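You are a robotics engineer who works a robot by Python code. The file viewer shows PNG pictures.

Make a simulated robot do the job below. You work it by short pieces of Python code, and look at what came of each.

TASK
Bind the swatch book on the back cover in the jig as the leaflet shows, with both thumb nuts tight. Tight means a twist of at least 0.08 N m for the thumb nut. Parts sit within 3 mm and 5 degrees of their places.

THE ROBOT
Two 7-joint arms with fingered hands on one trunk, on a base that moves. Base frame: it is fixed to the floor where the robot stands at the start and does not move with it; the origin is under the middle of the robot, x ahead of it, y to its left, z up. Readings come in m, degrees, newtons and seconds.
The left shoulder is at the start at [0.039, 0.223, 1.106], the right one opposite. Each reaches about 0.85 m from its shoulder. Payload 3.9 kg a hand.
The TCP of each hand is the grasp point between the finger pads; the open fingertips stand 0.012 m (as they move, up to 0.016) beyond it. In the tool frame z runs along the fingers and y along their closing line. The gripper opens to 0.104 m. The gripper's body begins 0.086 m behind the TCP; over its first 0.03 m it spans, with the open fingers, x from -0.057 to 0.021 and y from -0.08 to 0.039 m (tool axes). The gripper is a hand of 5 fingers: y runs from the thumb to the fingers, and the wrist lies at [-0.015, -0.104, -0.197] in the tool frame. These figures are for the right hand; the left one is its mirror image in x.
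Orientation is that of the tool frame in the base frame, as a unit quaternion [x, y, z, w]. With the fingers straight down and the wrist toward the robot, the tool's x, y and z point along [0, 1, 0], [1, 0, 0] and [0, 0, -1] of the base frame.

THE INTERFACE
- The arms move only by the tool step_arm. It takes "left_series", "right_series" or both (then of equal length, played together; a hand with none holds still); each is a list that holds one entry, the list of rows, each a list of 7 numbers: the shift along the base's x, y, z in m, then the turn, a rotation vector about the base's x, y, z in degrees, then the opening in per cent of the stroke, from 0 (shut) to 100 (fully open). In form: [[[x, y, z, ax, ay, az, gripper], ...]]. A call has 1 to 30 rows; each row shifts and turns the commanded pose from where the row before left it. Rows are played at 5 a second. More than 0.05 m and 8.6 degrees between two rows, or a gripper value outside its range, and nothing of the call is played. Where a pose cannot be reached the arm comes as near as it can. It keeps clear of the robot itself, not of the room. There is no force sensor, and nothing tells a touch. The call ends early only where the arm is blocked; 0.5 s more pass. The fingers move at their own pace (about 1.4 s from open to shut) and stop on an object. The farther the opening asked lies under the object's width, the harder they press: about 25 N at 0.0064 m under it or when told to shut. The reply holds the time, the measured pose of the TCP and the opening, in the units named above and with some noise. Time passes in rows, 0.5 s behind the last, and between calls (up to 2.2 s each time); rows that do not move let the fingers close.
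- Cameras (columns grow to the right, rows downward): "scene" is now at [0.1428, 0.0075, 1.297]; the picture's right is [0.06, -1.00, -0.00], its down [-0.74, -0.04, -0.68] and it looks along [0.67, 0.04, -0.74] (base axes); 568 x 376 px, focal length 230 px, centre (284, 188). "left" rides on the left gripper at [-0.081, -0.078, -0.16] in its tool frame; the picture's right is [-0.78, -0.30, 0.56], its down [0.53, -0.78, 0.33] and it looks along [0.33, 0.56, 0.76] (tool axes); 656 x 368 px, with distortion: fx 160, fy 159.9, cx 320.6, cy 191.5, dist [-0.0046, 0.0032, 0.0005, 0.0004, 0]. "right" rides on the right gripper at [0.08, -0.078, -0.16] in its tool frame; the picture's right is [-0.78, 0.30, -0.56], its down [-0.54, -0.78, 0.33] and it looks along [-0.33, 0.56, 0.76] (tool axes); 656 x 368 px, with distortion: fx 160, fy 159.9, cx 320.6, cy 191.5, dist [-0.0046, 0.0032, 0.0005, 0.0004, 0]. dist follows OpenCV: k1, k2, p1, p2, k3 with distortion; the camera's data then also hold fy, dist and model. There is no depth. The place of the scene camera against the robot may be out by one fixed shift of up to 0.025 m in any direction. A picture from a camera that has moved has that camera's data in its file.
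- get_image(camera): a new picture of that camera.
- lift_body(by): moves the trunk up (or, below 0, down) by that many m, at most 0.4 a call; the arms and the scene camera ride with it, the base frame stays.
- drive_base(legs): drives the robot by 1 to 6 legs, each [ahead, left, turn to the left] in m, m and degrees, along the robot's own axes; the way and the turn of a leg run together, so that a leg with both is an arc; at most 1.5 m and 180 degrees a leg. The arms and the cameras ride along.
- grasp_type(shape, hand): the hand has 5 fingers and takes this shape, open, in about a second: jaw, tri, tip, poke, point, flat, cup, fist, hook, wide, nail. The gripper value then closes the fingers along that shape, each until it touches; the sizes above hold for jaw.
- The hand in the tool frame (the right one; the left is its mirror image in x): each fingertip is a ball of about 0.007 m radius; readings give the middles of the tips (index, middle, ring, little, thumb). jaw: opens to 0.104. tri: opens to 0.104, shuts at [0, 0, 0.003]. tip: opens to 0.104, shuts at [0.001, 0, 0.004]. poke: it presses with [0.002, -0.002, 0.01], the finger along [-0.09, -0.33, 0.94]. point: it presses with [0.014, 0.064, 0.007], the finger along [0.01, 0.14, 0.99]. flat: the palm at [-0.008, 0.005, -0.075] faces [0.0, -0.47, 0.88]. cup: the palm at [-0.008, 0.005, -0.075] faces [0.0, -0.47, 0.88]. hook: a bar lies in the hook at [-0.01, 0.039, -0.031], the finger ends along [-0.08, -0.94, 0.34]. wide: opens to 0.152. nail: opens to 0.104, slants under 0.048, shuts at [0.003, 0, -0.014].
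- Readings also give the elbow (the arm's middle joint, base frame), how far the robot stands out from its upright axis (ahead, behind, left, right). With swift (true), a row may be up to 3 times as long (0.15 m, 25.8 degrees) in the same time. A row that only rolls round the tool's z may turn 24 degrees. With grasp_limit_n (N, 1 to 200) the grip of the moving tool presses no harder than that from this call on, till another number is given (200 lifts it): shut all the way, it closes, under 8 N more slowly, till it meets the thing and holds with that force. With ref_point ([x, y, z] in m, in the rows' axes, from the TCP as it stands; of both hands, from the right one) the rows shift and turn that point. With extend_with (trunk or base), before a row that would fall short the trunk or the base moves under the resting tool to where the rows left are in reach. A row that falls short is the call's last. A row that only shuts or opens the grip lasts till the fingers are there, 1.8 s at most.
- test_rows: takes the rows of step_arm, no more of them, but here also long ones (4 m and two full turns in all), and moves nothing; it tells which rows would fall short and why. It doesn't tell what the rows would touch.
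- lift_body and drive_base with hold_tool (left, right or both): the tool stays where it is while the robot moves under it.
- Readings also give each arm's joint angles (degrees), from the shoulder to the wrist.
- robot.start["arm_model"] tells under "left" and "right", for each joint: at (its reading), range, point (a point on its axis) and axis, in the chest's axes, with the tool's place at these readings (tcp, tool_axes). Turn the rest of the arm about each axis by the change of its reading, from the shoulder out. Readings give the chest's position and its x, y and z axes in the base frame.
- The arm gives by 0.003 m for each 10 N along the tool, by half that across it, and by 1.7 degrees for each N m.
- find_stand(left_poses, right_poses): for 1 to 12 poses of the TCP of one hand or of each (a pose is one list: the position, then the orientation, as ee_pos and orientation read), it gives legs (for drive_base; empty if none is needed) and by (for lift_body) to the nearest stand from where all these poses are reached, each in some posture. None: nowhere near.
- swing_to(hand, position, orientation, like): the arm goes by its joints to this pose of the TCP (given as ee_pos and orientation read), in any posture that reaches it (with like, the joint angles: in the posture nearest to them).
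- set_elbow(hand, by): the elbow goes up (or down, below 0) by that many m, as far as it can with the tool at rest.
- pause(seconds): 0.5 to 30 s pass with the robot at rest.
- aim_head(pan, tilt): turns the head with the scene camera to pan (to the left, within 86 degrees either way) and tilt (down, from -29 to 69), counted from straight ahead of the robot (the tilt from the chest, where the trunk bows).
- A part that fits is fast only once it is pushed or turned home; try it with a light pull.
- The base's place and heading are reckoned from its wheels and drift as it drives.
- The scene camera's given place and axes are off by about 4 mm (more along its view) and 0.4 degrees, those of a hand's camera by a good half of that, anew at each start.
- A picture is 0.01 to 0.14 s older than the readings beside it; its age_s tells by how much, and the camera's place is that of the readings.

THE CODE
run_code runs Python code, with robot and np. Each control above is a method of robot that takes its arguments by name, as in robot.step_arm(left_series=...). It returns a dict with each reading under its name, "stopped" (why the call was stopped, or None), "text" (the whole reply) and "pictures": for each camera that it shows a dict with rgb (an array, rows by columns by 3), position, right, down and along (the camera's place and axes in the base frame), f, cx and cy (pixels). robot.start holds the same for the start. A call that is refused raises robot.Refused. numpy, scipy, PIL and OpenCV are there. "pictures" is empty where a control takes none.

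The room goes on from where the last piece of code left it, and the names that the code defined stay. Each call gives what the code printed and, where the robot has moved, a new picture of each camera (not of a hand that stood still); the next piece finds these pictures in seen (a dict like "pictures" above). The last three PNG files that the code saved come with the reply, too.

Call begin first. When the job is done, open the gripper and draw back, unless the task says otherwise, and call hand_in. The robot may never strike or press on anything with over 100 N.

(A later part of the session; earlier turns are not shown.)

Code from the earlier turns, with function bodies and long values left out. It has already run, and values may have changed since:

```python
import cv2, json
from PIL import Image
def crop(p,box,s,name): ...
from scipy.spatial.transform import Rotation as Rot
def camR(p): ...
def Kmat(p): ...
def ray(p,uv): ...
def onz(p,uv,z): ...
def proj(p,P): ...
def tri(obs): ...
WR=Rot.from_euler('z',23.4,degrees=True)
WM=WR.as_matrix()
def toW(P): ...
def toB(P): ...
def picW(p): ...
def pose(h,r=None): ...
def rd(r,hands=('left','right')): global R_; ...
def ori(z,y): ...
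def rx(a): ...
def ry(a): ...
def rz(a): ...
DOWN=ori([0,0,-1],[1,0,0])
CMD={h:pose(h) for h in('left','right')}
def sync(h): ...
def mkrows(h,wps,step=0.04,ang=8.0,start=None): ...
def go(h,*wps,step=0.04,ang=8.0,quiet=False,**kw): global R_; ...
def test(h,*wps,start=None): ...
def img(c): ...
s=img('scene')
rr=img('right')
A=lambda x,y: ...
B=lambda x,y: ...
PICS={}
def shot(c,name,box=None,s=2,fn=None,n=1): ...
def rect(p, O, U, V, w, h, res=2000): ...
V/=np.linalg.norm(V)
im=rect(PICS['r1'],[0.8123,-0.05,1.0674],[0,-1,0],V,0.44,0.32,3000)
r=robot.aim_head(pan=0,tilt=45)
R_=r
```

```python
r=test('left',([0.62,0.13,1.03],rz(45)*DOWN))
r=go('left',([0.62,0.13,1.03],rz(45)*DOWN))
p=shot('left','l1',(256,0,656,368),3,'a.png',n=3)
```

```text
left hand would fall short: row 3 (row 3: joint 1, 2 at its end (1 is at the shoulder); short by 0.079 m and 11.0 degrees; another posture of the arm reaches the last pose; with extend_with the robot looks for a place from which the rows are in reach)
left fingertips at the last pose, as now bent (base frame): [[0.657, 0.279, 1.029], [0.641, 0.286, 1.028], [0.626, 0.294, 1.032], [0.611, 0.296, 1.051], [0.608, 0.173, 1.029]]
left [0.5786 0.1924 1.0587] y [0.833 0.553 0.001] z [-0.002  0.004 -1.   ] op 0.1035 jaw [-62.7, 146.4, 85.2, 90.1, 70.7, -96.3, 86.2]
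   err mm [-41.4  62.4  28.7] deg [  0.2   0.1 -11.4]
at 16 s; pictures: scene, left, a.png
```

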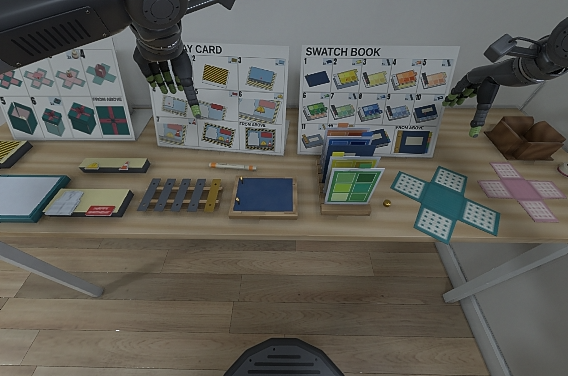

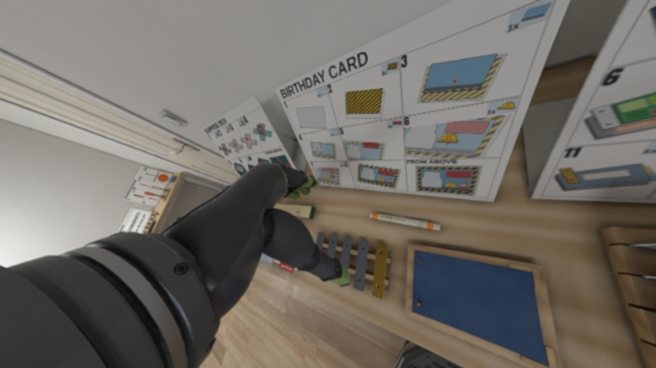

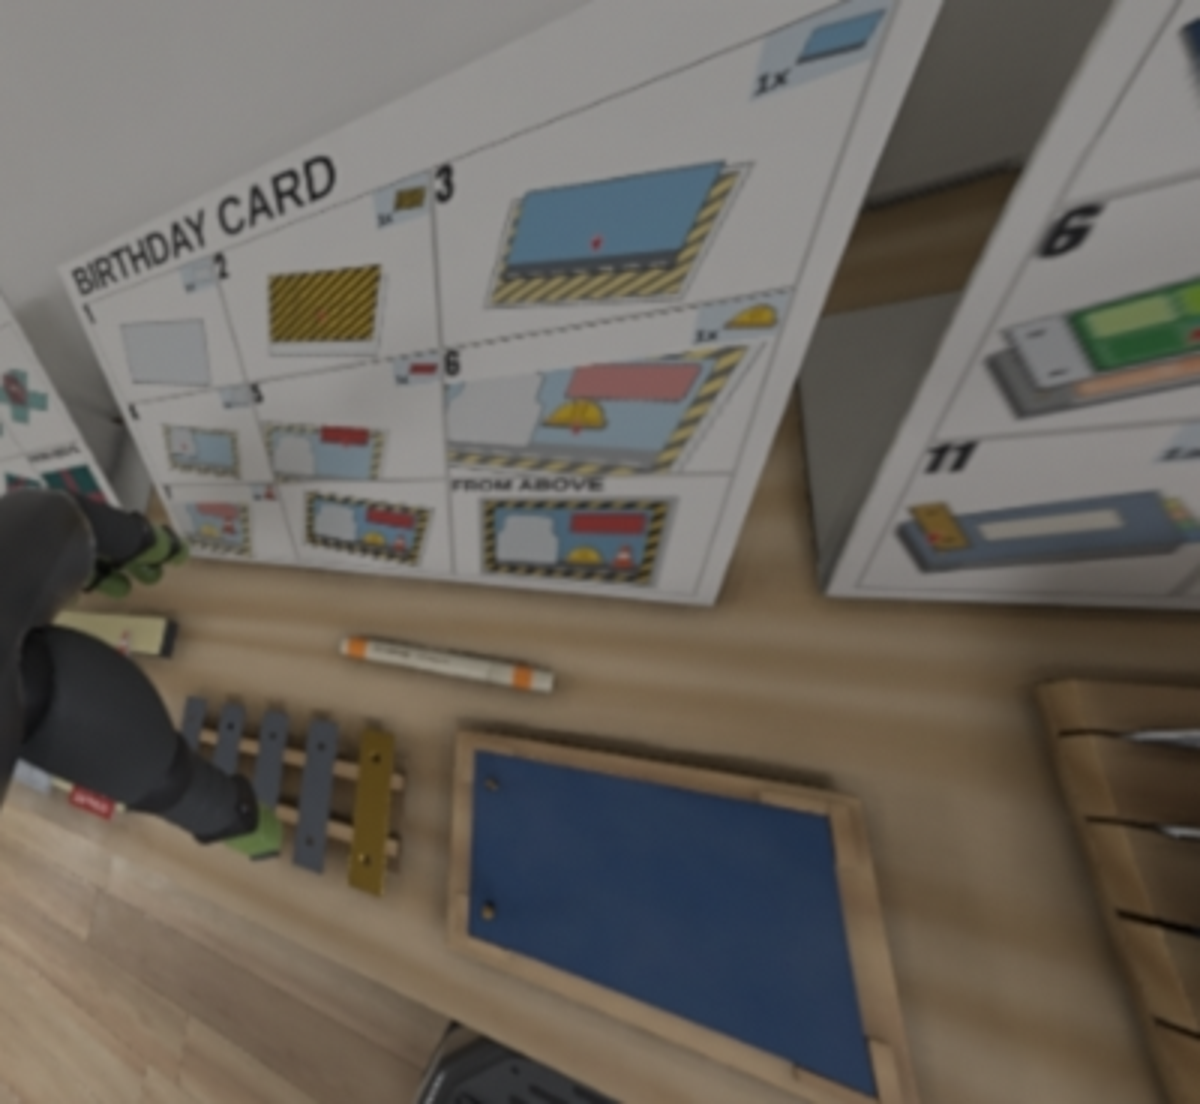

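```python
from scipy.optimize import least_squares
AM=robot.start['arm_model']
def chest(r=None):
    r=r or R_
    return toW(r['chest position']), WM.T@np.array(r['chest axes']).T
def fk(h,q,ch=None,pts=False):
    m=AM[h]; c,C=ch or chest()
    R=np.eye(3);t=np.zeros(3);P=[]
    for i in range(7):
        a=np.array(m['axis'][i]);a/=np.linalg.norm(a);p=np.array(m['point'][i])
        P.append(c+C@(R@p+t))
        Ri=Rot.from_rotvec(a*np.radians(q[i]-m['at'][i])).as_matrix()
        t=t+R@(p-Ri@p);R=R@Ri
    tp=c+C@(R@np.array(m['tcp'])+t); TR=Rot.from_matrix(C@R@np.array(m['tool_axes']).T)
    return (tp,TR,np.array(P)) if pts else (tp,TR)
for h in('left','right'):
    p,R=fk(h,R_[h+'_joint angles']); pp,RR=pose(h); print(h,p-pp,(R*RR.inv()).as_rotvec(degrees=True))
def ik(h,p,R,q0,ch=None,w=1e-4,margin=3):
    lo,hi=np.array(AM[h]['range']).T; lo=lo+margin;hi=hi-margin
    q0=np.clip(q0,lo+.01,hi-.01); ch=ch or chest()
    def f(q):
        a,B=fk(h,q,ch); return np.r_[(a-p)*10,(B*R.inv()).as_rotvec(),w*(q-q0)]
    s=least_squares(f,q0,bounds=(lo,hi),max_nfev=60); return s.x,np.linalg.norm(s.fun[:6])
def iks(h,p,R,ch=None,n=16,seed=0):
    rng=np.random.default_rng(seed);lo,hi=np.array(AM[h]['range']).T;out=[]
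    for i in range(n):
        q,e=ik(h,np.array(p),R,rng.uniform(lo,hi)*0.8+0.1*(lo+hi),ch)
        if e<0.01: out.append(q)
    out.sort(key=lambda q:-np.min(np.minimum(q-lo,hi-q)))
    for q in out[:6]: print(q.round(0),'margin',np.min(np.minimum(q-lo,hi-q)).round(0),'elbow',fk(h,q,ch,True)[2][3].round(2))
    return out
sync('left')
import time;t=time.time()
o=iks('left',[0.50,0.2,0.85],DOWN);print(time.time()-t)
r=test('right',([0.55,-0.40,1.0],DOWN)); print({k:v for k,v in r.items() if k!='text'})
```

```text
left [ 0.0002 -0.0009  0.0012] [ 0.0506 -0.168   0.0894]
right [-0.0006  0.0002  0.0002] [ 0.1319 -0.0106 -0.068 ]
[  86.   54.  -90.  118. -134.   71. -109.] margin 26.0 elbow [0.24 0.48 1.07]
[ 100.   53. -108.  118. -131.   64. -102.] margin 26.0 elbow [0.25 0.47 1.12]
[ 59.  49. -57. 118.  40. -84.  57.] margin 26.0 elbow [0.23 0.46 0.98]
[  66.   52.  -65.  118. -138.   80. -119.] margin 26.0 elbow [0.23 0.47 1.01]
[ 115.   48. -126.  118.   50.  -55.   87.] margin 21.0 elbow [0.26 0.46 1.17]
[ 41.  36. -31. 118.  29. -95.  41.] margin 20.0 elbow [0.21 0.4  0.9 ]
2.17246413230896
every row is in reach
right fingertips at the last pose, as now bent (base frame): [[0.828, -0.26, 0.998], [0.836, -0.275, 0.997], [0.843, -0.291, 1.001], [0.847, -0.305, 1.02], [0.723, -0.312, 0.999]]
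{'stopped': None, 'every row is in reach': '', 'right fingertips at the last pose, as now bent (base frame)': [[0.828, -0.26, 0.998], [0.836, -0.275, 0.997], [0.843, -0.291, 1.001], [0.847, -0.305, 1.02], [0.723, -0.312, 0.999]], 'pictures': {}}
at 16 s; pictures: scene
```

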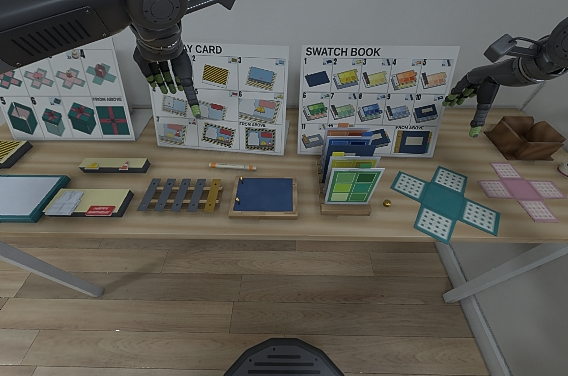

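```python
_go=go
def go(h,*wps,force=False,**kw):
    if not force:
        rows,end,g=mkrows(h,wps,kw.get('step',0.04),kw.get('ang',8.0))
        if len(rows)>30: rows,end,g=mkrows(h,[w[:3] for w in wps],0.15,25)
        t=robot.test_rows(**{h+'_series':[rows]})
        if 'every row is in reach' not in t['text']:
            print('NOT MOVED:',t['text'].split('\n')[0]); raise RuntimeError('reach')
    return _go(h,*wps,**kw)
def swing(h,p,R,like=None):
    kw={} if like is None else dict(like=[float(x) for x in like])
    r=robot.swing_to(hand=h,position=[float(x) for x in toB(p)],orientation=[float(x) for x in (WR*R).as_quat()],**kw)
    rd(r,(h,)); CMD[h]=(np.array(p,float),R); return r
r=go('left',([0.40,0.38,1.10],DOWN))
o=iks('left',[0.36,0.38,1.05],DOWN)
```

```text
left [0.4012 0.3808 1.0984] y [1.    0.005 0.001] z [ 0.001 -0.002 -1.   ] op 0.1035 jaw [-35.8, 96.5, 77.5, 117.2, 90.4, -88.5, 34.0]
   err mm [ 1.2  0.8 -1.6] deg [-0.1 -0.1  0.3]
[ -21.   85.   62.  128.  -93.   89. -145.] margin 16.0 elbow [0.04 0.55 1.09]
[  62.   99.  -29.  128.  -89.   78. -145.] margin 16.0 elbow [0.01 0.55 1.15]
[  40.  115.  -17.  128.  -81.   60. -147.] margin 16.0 elbow [-0.02  0.52  1.23]
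[  28.   75.   20.  128.   81. -103.   33.] margin 12.0 elbow [0.09 0.54 1.04]
[156. -20. 116. 128.  82.  63.  79.] margin 3.0 elbow [0.2  0.13 1.38]
[ 156.  -20.  116.  128.  -98.  -63. -101.] margin 3.0 elbow [0.2  0.13 1.38]
at 19 s; pictures: scene, left
```

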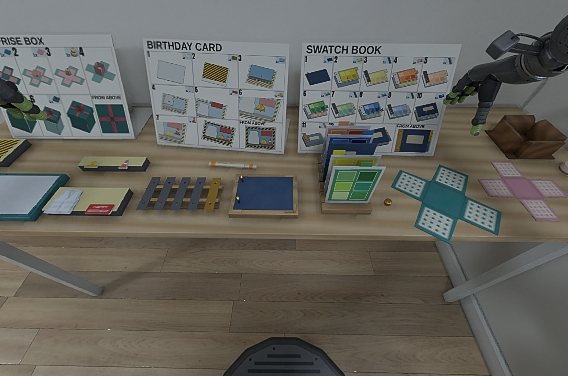

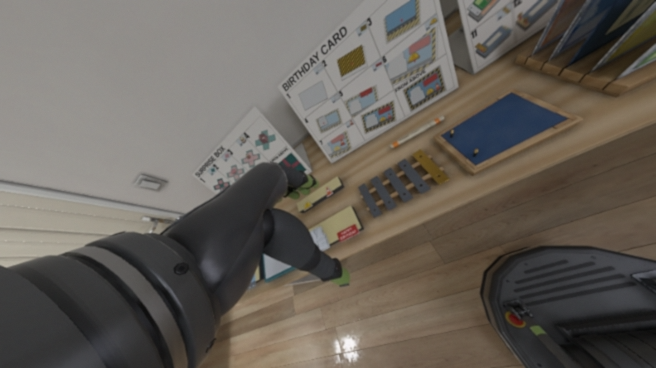

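```python
q1,e=ik('left',np.array([0.42,0.33,1.02]),DOWN,np.array([100,60,-80,115,70,-75,40.]));print(q1,e)
q0=np.array(R_['left_joint angles'])
for t in np.linspace(0,1,7): 
    p,R,P=fk('left',q0+(q1-q0)*t,pts=True);print(p,P[3])
r=swing('left',[0.42,0.33,1.02],DOWN,q1)
```

```text
[104.1906  81.3965 -75.649  126.0649  78.3232 -81.3067  45.2478] 9.791032896382555e-06
[0.3999 0.3795 1.1011] [0.0809 0.5454 1.1465]
[0.3944 0.3963 1.0865] [0.0639 0.5479 1.1398]
[0.3932 0.401  1.0676] [0.0565 0.5495 1.1259]
[0.3975 0.3916 1.0486] [0.0605 0.5498 1.1117]
[0.4057 0.3714 1.0336] [0.074  0.5486 1.1037]
[0.4142 0.3478 1.0243] [0.0918 0.5463 1.1067]
[0.42 0.33 1.02] [0.1069 0.5431 1.1221]
left [0.4199 0.3301 1.0212] y [ 1.     0.002 -0.003] z [-0.003 -0.002 -1.   ] op 0.1035 jaw [-67.4, 98.9, 99.6, 125.9, 80.9, -83.0, 45.5]
at 24 s; pictures: scene, left
```

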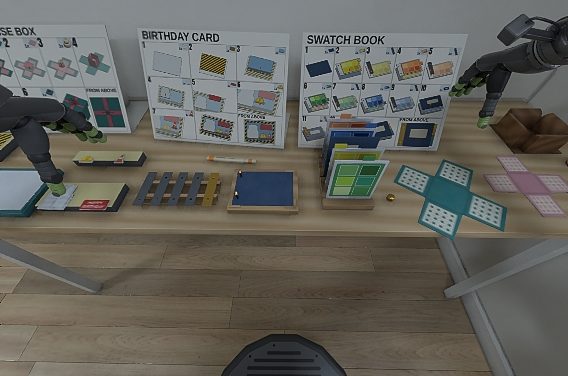

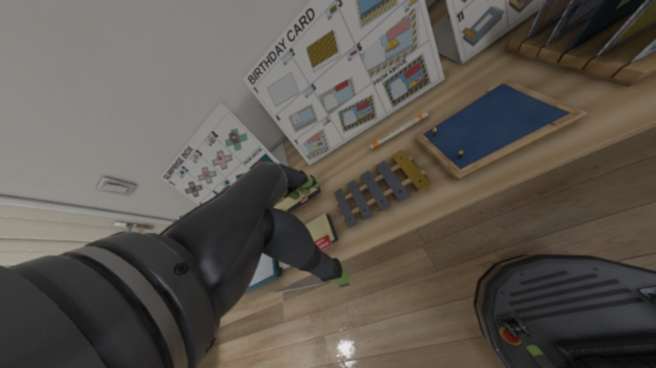

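```python
print(r['text'])
o=iks('left',[0.45,0.22,1.0],DOWN,n=24)
```

```text
clock: 23.8
left_ee_pos: [0.3673, 0.3332, 1.0212]
left_orientation: [0.548, 0.836, -0.002, 0.0]
left_opening: 0.1035
left_shape: jaw
left_fingertips: [[-0.0059, 0.0586, 0.0023], [0.011, 0.0594, 0.0047], [0.0273, 0.0593, -0.0006], [0.0432, 0.0564, -0.019], [0.0004, -0.0587, 0.002]]
left_joint angles: [-67.4, 98.9, 99.6, 125.9, 80.9, -83.0, 45.5]
left_elbow: [-0.0029, 0.4056, 1.1132]
right_ee_pos: [0.8238, -0.2673, 1.0006]
right_orientation: [0.547, 0.837, 0.0, 0.0]
right_opening: 0.1039
right_shape: jaw
right_fingertips: [[0.0059, 0.0581, 0.0032], [-0.011, 0.0597, 0.0042], [-0.0278, 0.0582, 0.0006], [-0.0425, 0.0569, -0.0189], [0.0002, -0.0592, 0.0017]]
right_joint angles: [118.4, 61.0, -102.9, 81.0, -93.3, 62.9, -158.7]
right_elbow: [0.5002, -0.5124, 1.1556]
trunk travel left (down, up): [-0.225, 0.166]
robot x, y, heading: [0.113, -0.1364, 23.4]
stands out: [0.678, 0.41, 0.612, 0.566]
chest position: [0.1172, -0.1341, 1.0962]
chest axes: [[0.9131, 0.391, -0.1159], [-0.3937, 0.9193, 0.0001], [0.1066, 0.0456, 0.9933]]
head pan, tilt: [-0.1, 45.0]
[ 109.   62.  -82.  127. -108.   86. -115.] margin 17.0 elbow [0.21 0.5  1.13]
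[ 123.   62.  -99.  127. -105.   79. -113.] margin 17.0 elbow [0.2  0.5  1.17]
[  88.   58.  -57.  127. -113.   97. -119.] margin 17.0 elbow [0.23 0.49 1.07]
[  88.   58.  -57.  127. -113.   98. -119.] margin 17.0 elbow [0.23 0.49 1.07]
[  71.   48.  -35.  127. -121.  111. -126.] margin 4.0 elbow [0.26 0.46 1.01]
[  71.   47.  -35.  127.   59. -111.   54.] margin 4.0 elbow [0.26 0.45 1.01]
at 24 s; pictures: none, as the robot has not moved
```

```python
q1,e=ik('left',np.array([0.45,0.22,1.02]),DOWN,np.array([120,62,-95,127,75,-80,67.]));print(q1,e)
q0=np.array(R_['left_joint angles'])
for t in np.linspace(0,1,7): 
    p,R,P=fk('left',q0+(q1-q0)*t,pts=True);print(p,P[3])
r=swing('left',[0.45,0.22,1.02],DOWN,q1); print(r['text'][:200])
```

```text
[122.2446  61.1393 -93.703  125.2124  77.5301 -82.1626  65.3377] 3.905629193180556e-06
[0.4199 0.3279 1.021 ] [0.1122 0.5424 1.1154]
[0.407  0.3711 1.0183] [0.0738 0.5483 1.1123]
[0.4025 0.3786 1.0009] [0.06   0.5497 1.0804]
[0.4152 0.3418 0.9858] [0.0842 0.5448 1.0479]
[0.4331 0.2785 0.9875] [0.1365 0.5335 1.045 ]
[0.4433 0.2253 1.0008] [0.1878 0.5173 1.0876]
[0.45 0.22 1.02] [0.2044 0.4986 1.1677]
left [0.4507 0.219  1.0196] y [ 1.     0.002 -0.002] z [-0.002 -0.004 -1.   ] op 0.1035 jaw [-60.4, 119.2, 90.4, 125.2, 77.4, -84.3, 65.6]
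clock: 30.3
left_ee_pos: [0.4397, 0.2435, 1.0196]
left_orientation: [0.548, 0.836, -0.002, 0.001]
left_opening: 0.1035
left_shape: jaw
left_fingertips: [[-0.0059, 0.0586, 0.0023], [0.011, 0.0594, 0.00
at 30 s; pictures: scene, left
```

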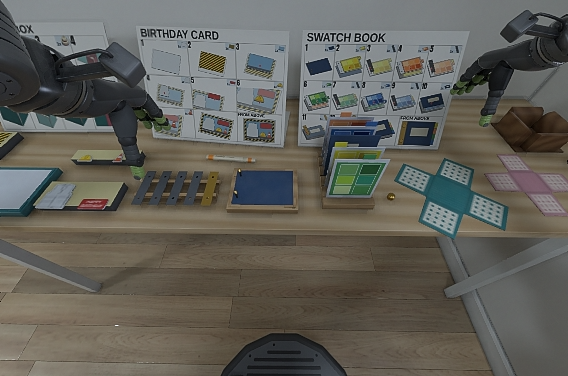

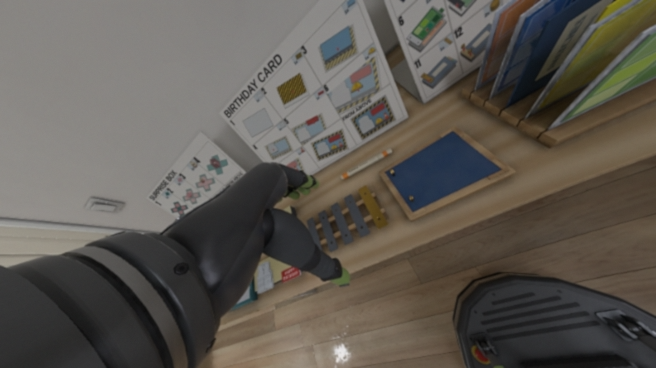

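```python
print(r['text'][200:])
r=go('left',([0.33,0.38,1.0],DOWN))
r=robot.set_elbow(hand='left',by=-0.15); rd(r); print(toW(r['left_elbow']))
```

```text
47], [0.0273, 0.0593, -0.0006], [0.0432, 0.0564, -0.019], [0.0004, -0.0587, 0.002]]
left_joint angles: [-60.4, 119.2, 90.4, 125.2, 77.4, -84.3, 65.6]
left_elbow: [0.1047, 0.4049, 1.1621]
right_ee_pos: [0.8255, -0.2694, 0.9995]
right_orientation: [0.547, 0.837, 0.001, -0.001]
right_opening: 0.1039
right_shape: jaw
right_fingertips: [[0.0059, 0.0581, 0.0032], [-0.011, 0.0597, 0.0042], [-0.0278, 0.0582, 0.0006], [-0.0425, 0.0569, -0.0189], [0.0002, -0.0592, 0.0017]]
right_joint angles: [120.3, 60.9, -104.8, 81.1, -92.4, 62.5, -158.7]
right_elbow: [0.4998, -0.511, 1.1534]
trunk travel left (down, up): [-0.213, 0.179]
robot x, y, heading: [0.1129, -0.1365, 23.4]
stands out: [0.679, 0.411, 0.562, 0.567]
chest position: [0.118, -0.1335, 1.0934]
chest axes: [[0.9126, 0.3909, -0.1198], [-0.3937, 0.9193, 0.0006], [0.1103, 0.0466, 0.9928]]
head pan, tilt: [-0.1, 45.0]
left [0.3302 0.3791 1.0005] y [ 1.     0.002 -0.001] z [-0.001 -0.003 -1.   ] op 0.1035 jaw [-43.5, 76.9, 80.1, 136.7, 84.5, -86.0, 34.4]
   err mm [ 0.2 -0.9  0.5] deg [-0.2  0.   0.1]
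left [0.3304 0.379  1.0009] y [ 1.     0.002 -0.001] z [-0.001 -0.003 -1.   ] op 0.1035 jaw [20.2, 59.6, 33.5, 136.7, 74.7, -114.6, 29.1]
right [ 0.5994 -0.4034  1.0016] y [1.    0.005 0.   ] z [ 0.  0. -1.] op 0.1039 jaw [118.6, 60.7, -104.9, 80.8, -92.7, 61.4, -158.6]
[0.0956 0.5118 0.9478]
at 35 s; pictures: scene, left
```

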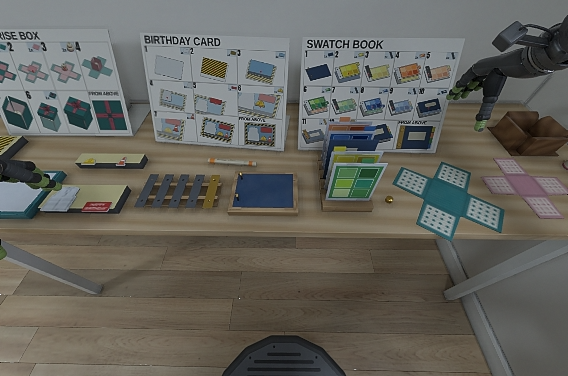

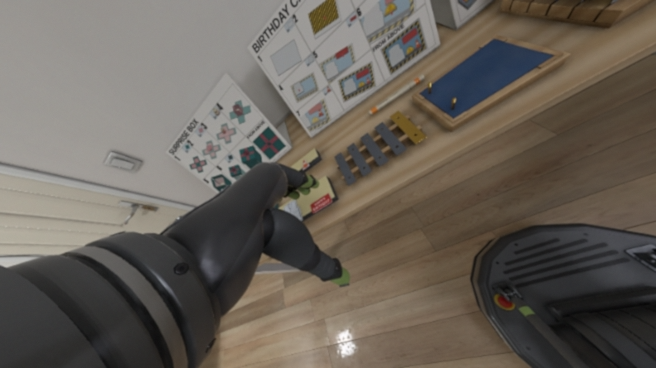

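```python
r=go('left',([0.47,0.22,0.95],DOWN))
p=shot('left','l2',(256,0,656,368),3,'a.png',n=3)
r=go('left',([0.62,0.02,1.01],ry(15)*DOWN))
p=shot('left','l3',(256,0,656,368),3,'b.png',n=3)
```

```text
left [0.4704 0.2179 0.9506] y [ 1.     0.005 -0.002] z [-0.002 -0.004 -1.   ] op 0.1035 jaw [60.3, 47.1, -36.9, 124.6, 49.3, -103.0, 51.0]
   err mm [ 0.4 -2.1  0.6] deg [-0.2  0.1  0.3]
left [0.6218 0.0191 1.0118] y [ 0.965 -0.001 -0.264] z [-0.264  0.005 -0.965] op 0.1035 jaw [96.5, 4.5, -61.9, 55.5, 57.4, -97.9, 43.4]
   err mm [ 1.8 -0.9  1.8] deg [ 0.2  0.3 -0.1]
at 38 s; pictures: scene, left, a.png, b.png
```

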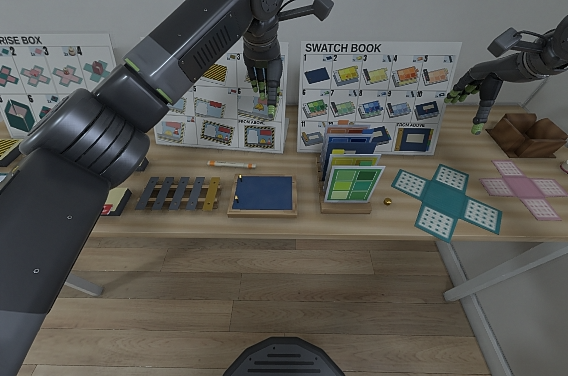

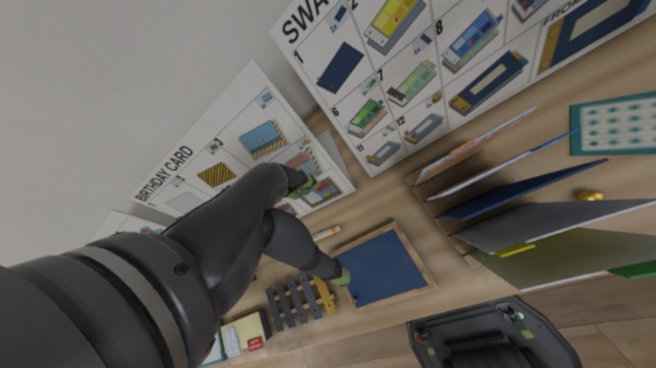

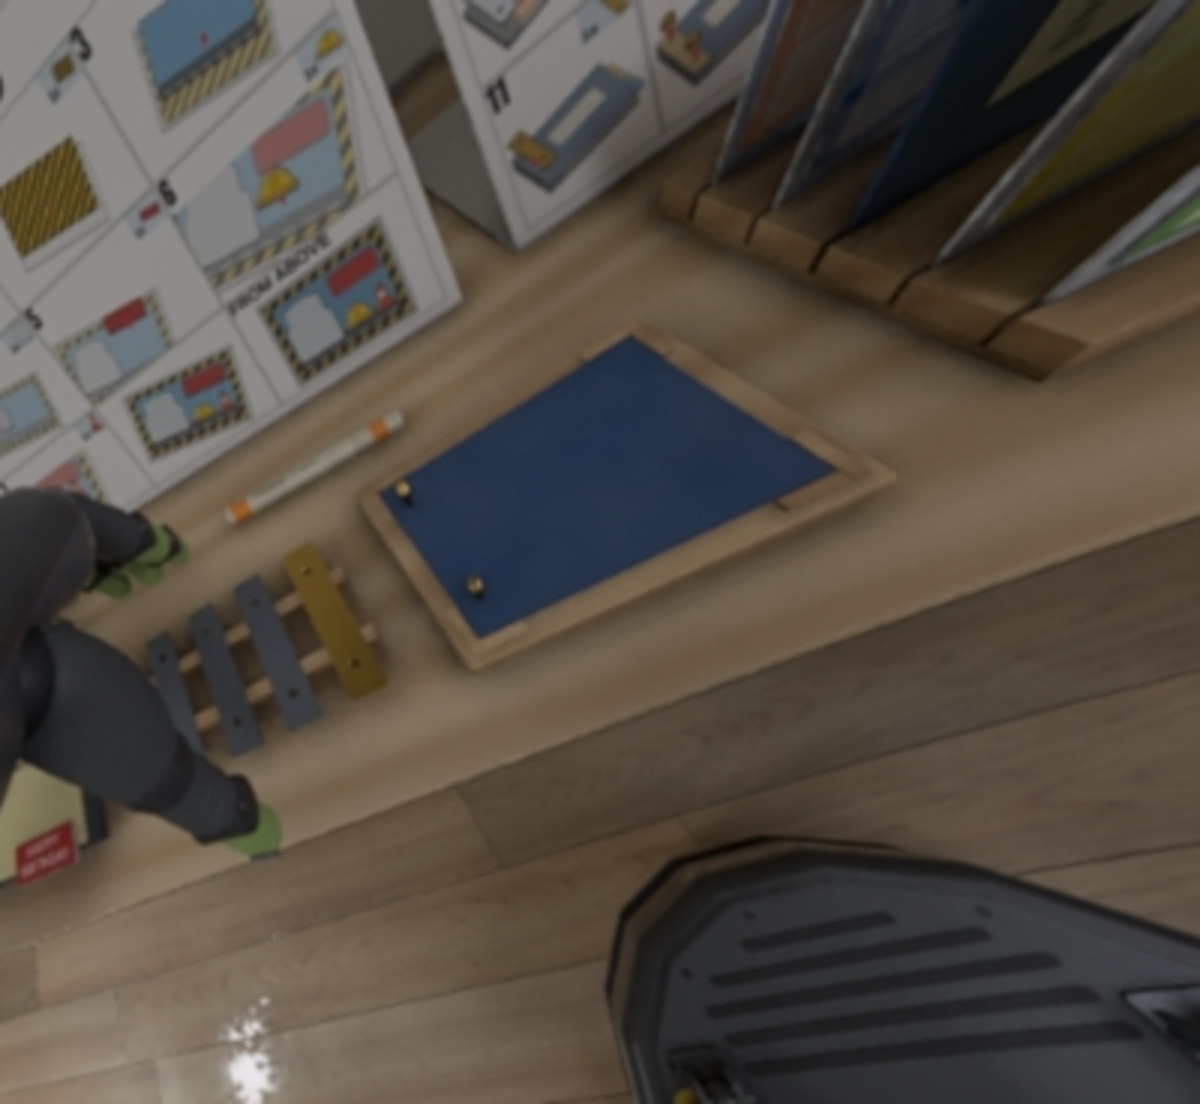

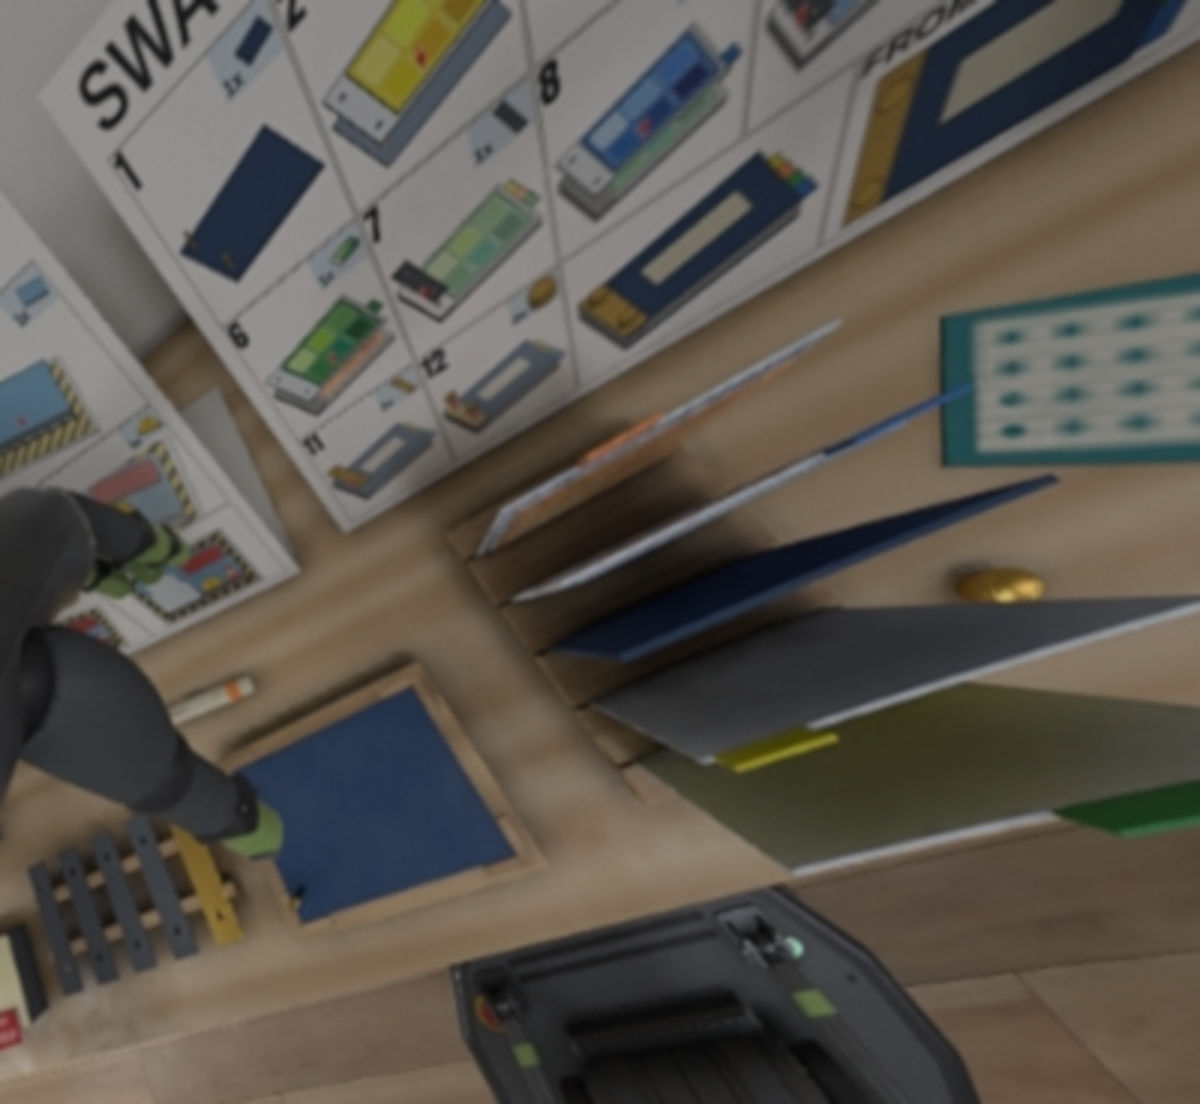

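```python
r=go('left',([0.45,0.24,1.0],DOWN))
r=go('right',([0.55,-0.42,0.98],ry(-30)*DOWN,30),([0.53,-0.42,0.845],ry(-55)*DOWN,30))
p=shot('right','r2',n=4)
uv=proj(p,[0.4994,-0.2744,0.80])[0];print(uv)
crop(p,(int(uv[0])-50,int(uv[1])-40,int(uv[0])+50,int(uv[1])+40),10,'a.png')
```

```text
left [0.4509 0.2397 1.0014] y [1.    0.    0.002] z [ 0.002 -0.003 -1.   ] op 0.1035 jaw [77.1, 58.5, -47.6, 126.6, 64.1, -98.3, 56.1]
   err mm [ 0.9 -0.3  1.4] deg [-0.2 -0.1  0. ]
right [ 0.5282 -0.422   0.8467] y [0.573 0.001 0.82 ] z [ 0.82   0.003 -0.573] op 0.0312 jaw [-6.2, 39.5, 10.4, 104.9, -157.1, 4.1, -162.1]
   err mm [-1.8 -2.   1.7] deg [ 0.  -0.1  0.2]
[130.1731 191.9075]
at 45 s; pictures: scene, right, left, a.png
```

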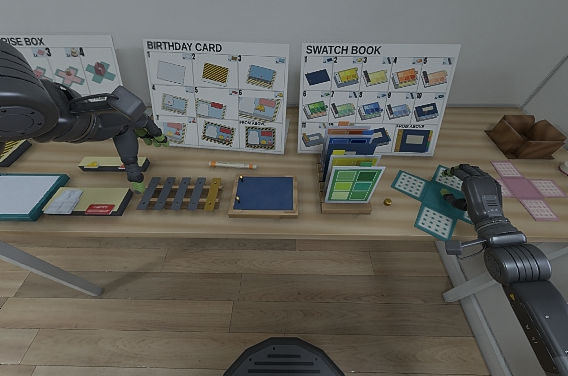

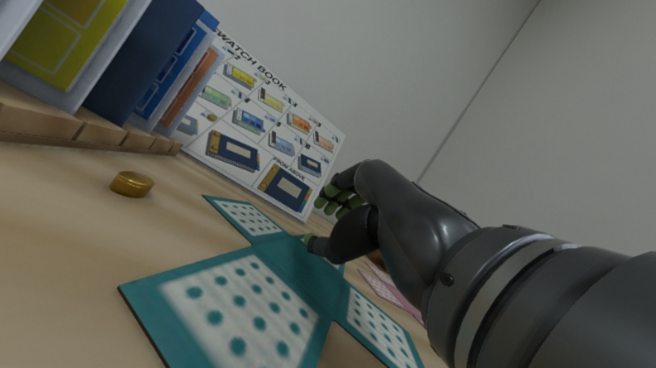

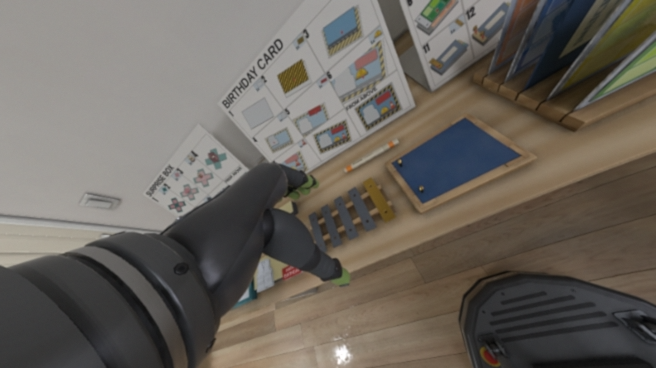

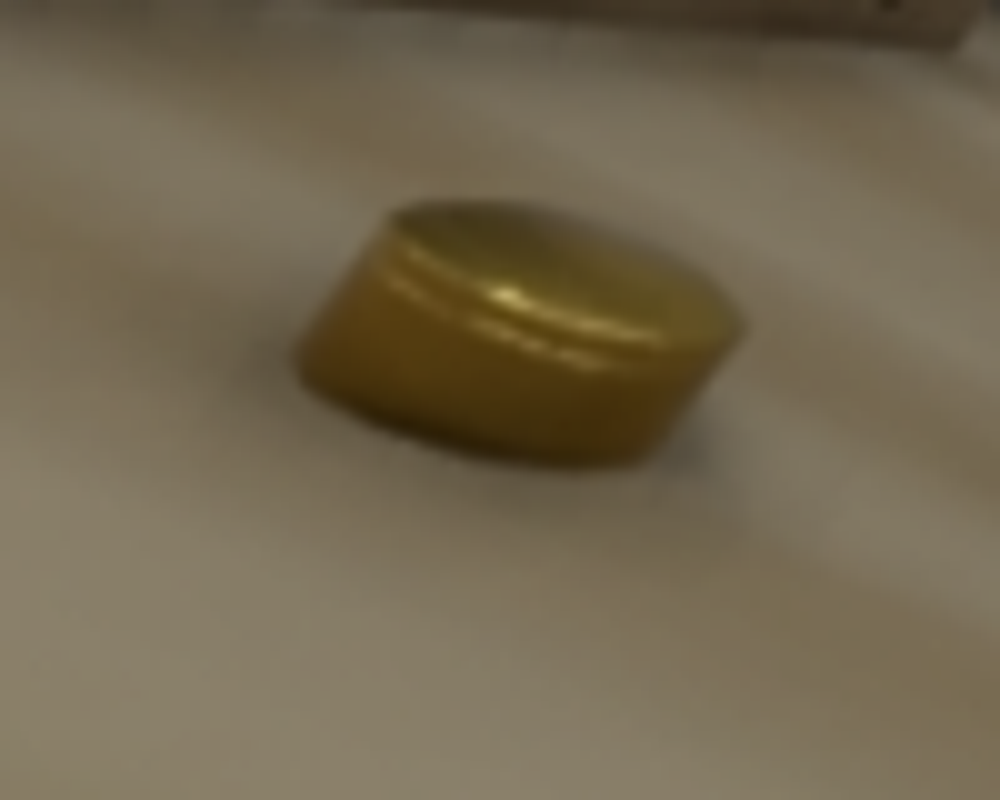

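```python
r=go('right',([0.50,-0.45,0.98],ry(-30)*DOWN,30),([0.55,-0.62,1.02],rz(-25)*ry(-10)*DOWN,30))
p=shot('right','r3',None,2,'a.png',n=2)
r=go('left',([0.55,0.60,1.02],rz(15)*ry(-10)*DOWN,30))
p=shot('left','l4',None,2,'b.png',n=2)
```

```text
right [ 0.5499 -0.6227  1.0206] y [ 0.893 -0.416  0.17 ] z [ 0.157 -0.066 -0.985] op 0.0312 jaw [-26.3, 111.5, 25.7, 73.3, -89.3, 43.7, -153.4]
   err mm [-0.1 -2.7  0.6] deg [0.4 0.  0.1]
left [0.5501 0.5995 1.0205] y [0.952 0.257 0.169] z [ 0.163  0.046 -0.986] op 0.0323 jaw [73.5, 75.1, -42.0, 75.5, 68.6, -67.7, 10.5]
   err mm [ 0.1 -0.5  0.5] deg [0.  0.3 0.1]
at 51 s; pictures: scene, right, left, a.png, b.png
```

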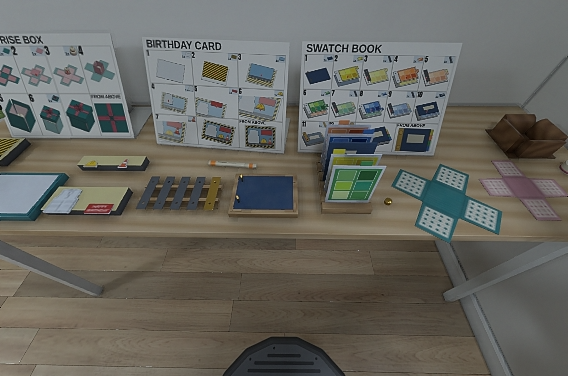

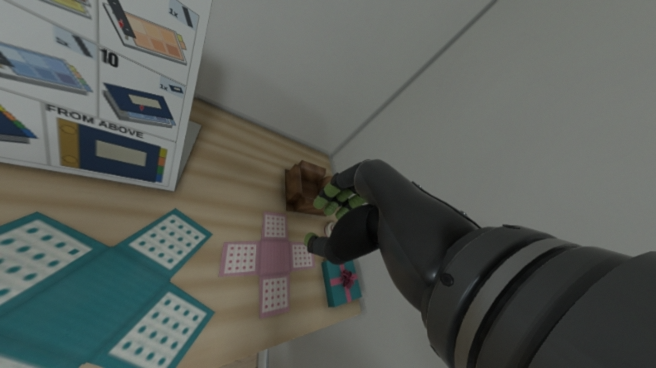

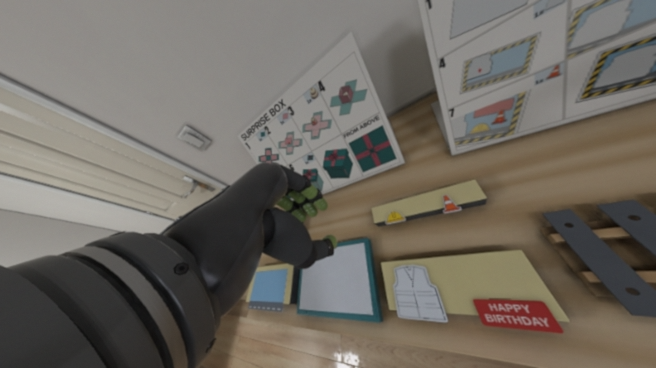

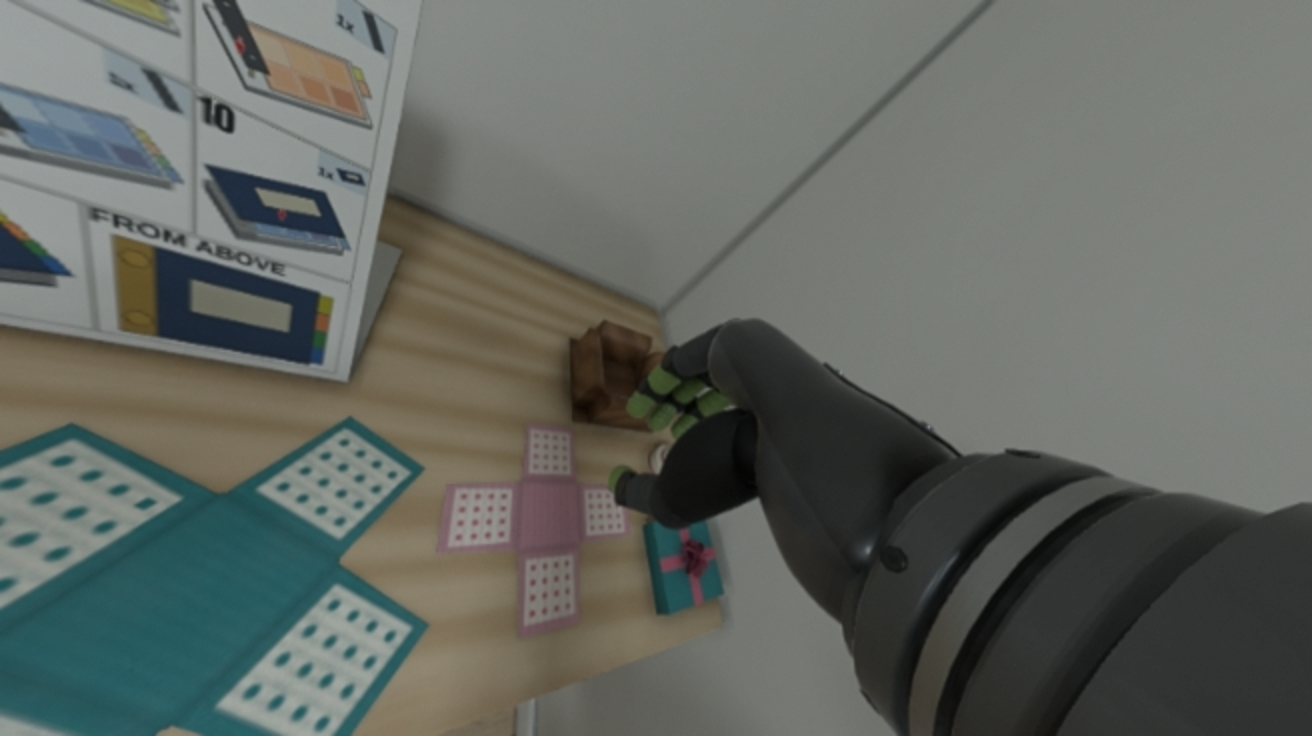

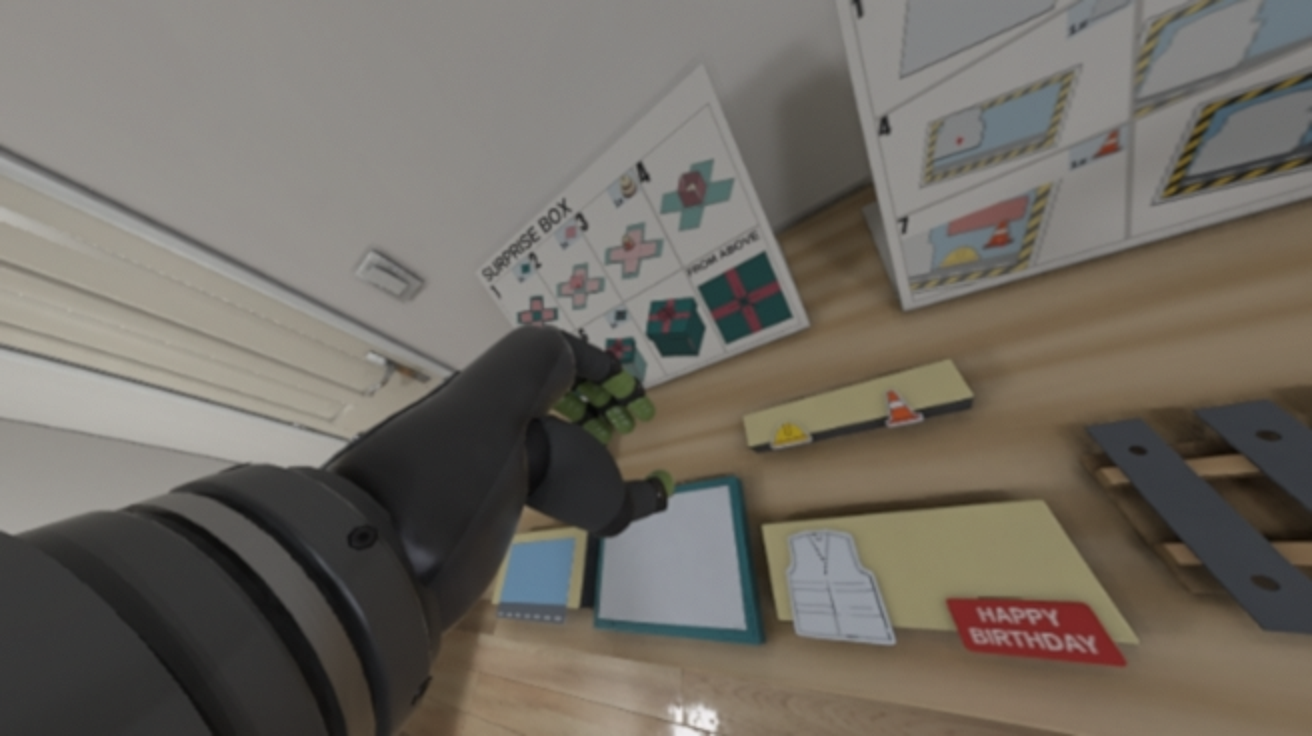

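```python
def top(p,x0,x1,y0,y1,z,res=2000):
    # top view: up=+x, left=+y
    return rect(p,[x1,y1,z],[0,-1,0],[-1,0,0],y1-y0,x1-x0,res)
ims=[top(PICS[n],0.36,0.72,-0.62,-0.2,0.795,1400) for n in('r1','r2','r3','sR')]
Image.fromarray(np.vstack([np.hstack(ims[:2]),np.hstack(ims[2:])])).save('a.png')
crop(PICS['r2'],(0,60,400,368),3,'b.png')
crop(PICS['sL'],(0,10,170,120),7,'c.png')
```

```text
at 51 s; pictures: a.png, b.png, c.png
```

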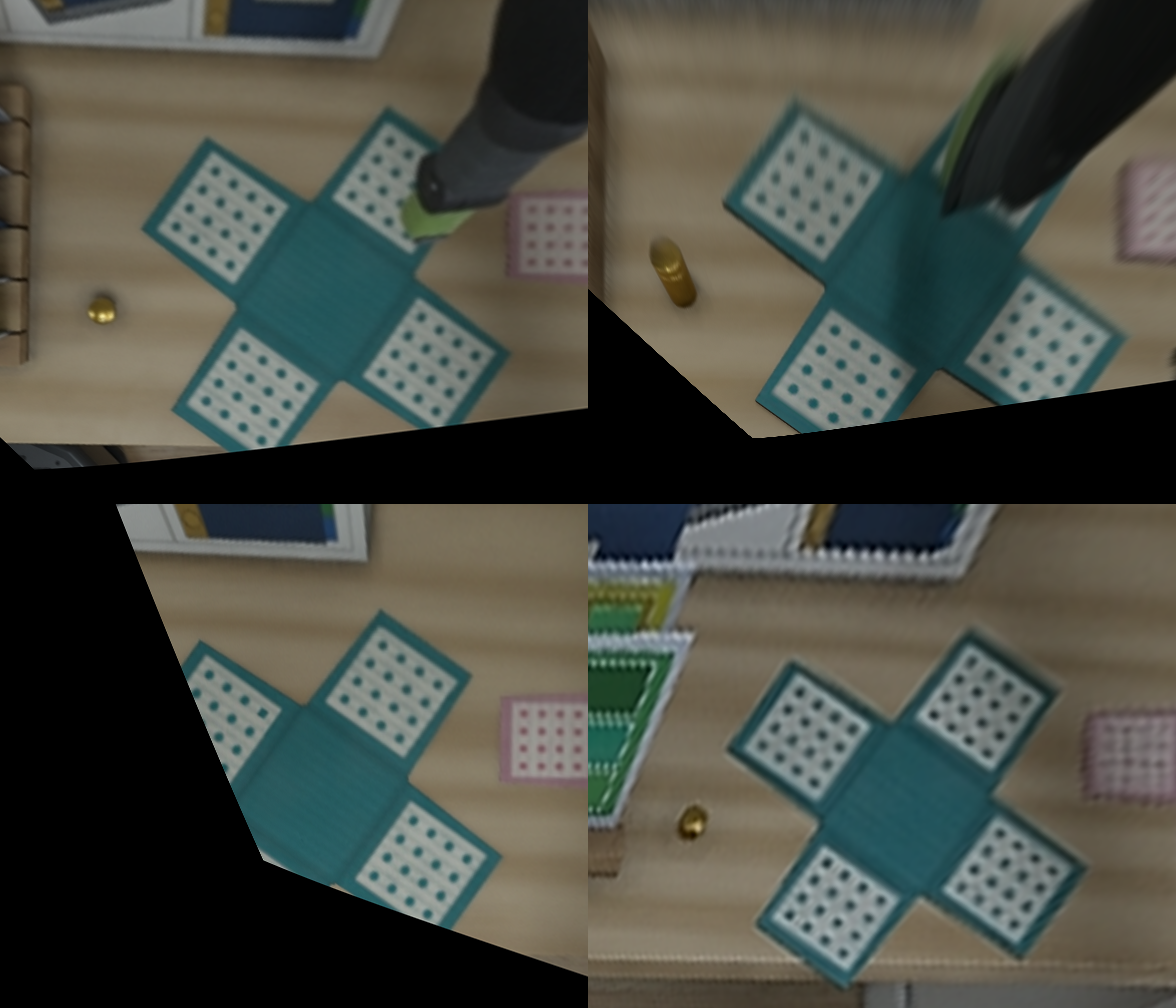

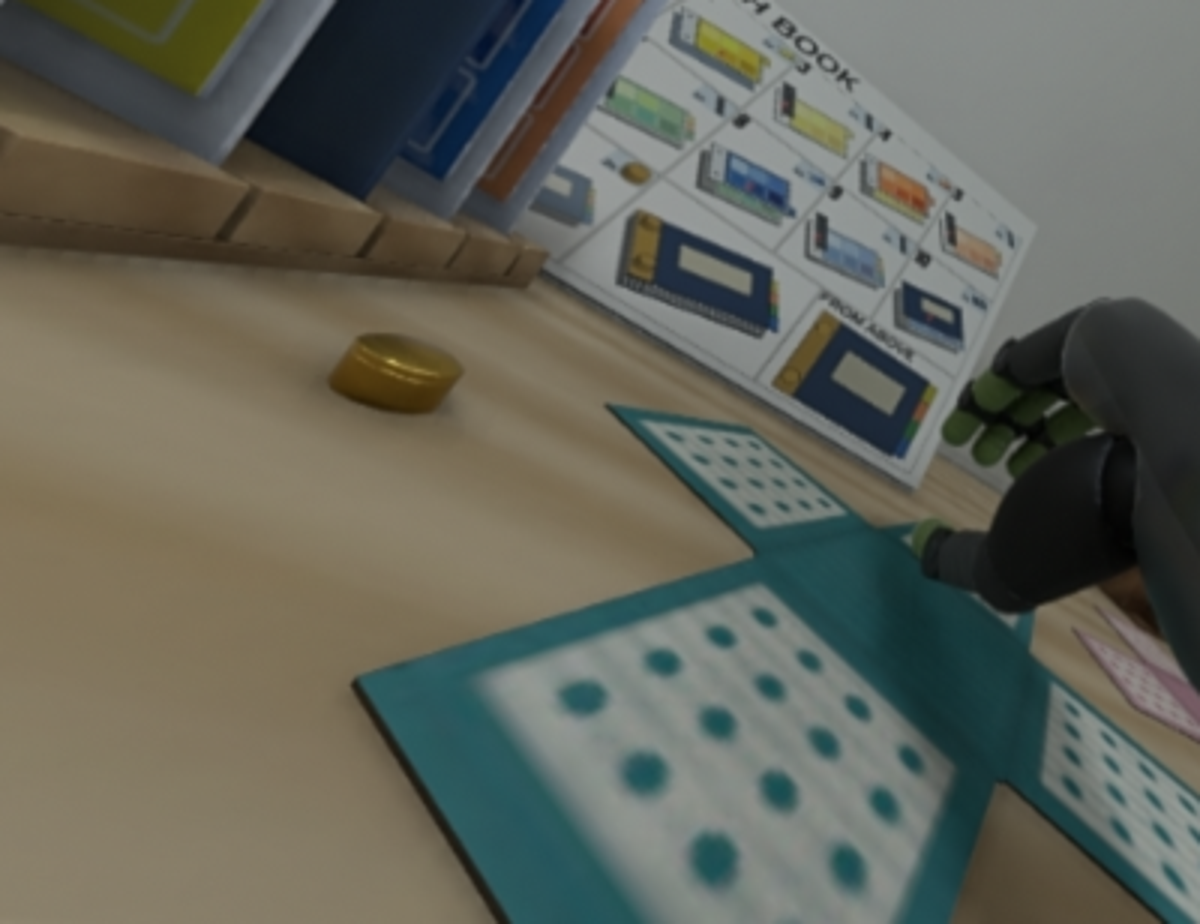

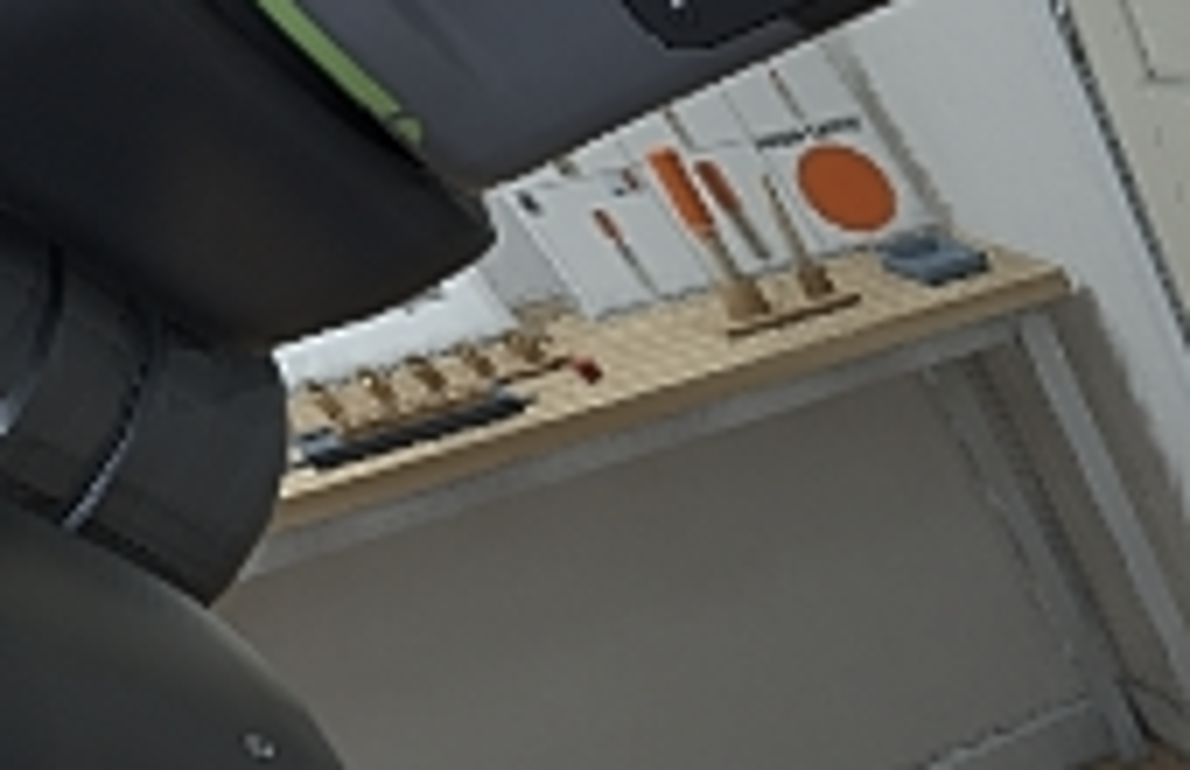

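```python
for name,wp in (('r4',([0.56,-0.80,1.0],rz(-45)*ry(-20)*DOWN,30)),):
    try:
        r=go('right',wp); p=shot('right',name,None,2,'a.png',n=2)
    except RuntimeError: pass
try:
    r=go('left',([0.52,0.80,1.0],rz(50)*ry(-20)*DOWN,30))
    p=shot('left','l5',None,2,'b.png',n=2)
except RuntimeError: pass
ims=[top(PICS[n],0.42,0.62,0.1,0.42,0.80,1800) for n in('l1','l2','l3','l4')]
Image.fromarray(np.vstack([np.hstack(ims[:2]),np.hstack(ims[2:])])).save('c.png')
```

```text
right [ 0.5597 -0.8031  1.0019] y [ 0.669 -0.662  0.337] z [ 0.242 -0.234 -0.942] op 0.0312 jaw [-57.9, 119.6, 35.3, 31.0, -69.3, 29.8, -164.6]
   err mm [-0.3 -3.1  1.9] deg [0.4 0.1 0.4]
left [0.5216 0.7996 1.    ] y [0.601 0.723 0.341] z [ 0.22  0.26 -0.94] op 0.0323 jaw [72.8, 72.5, -40.8, 51.3, 43.2, -53.9, 27.7]
   err mm [ 1.6 -0.4 -0. ] deg [-0.2 -0.1  0.2]
at 55 s; pictures: scene, right, left, a.png, b.png, c.png
```

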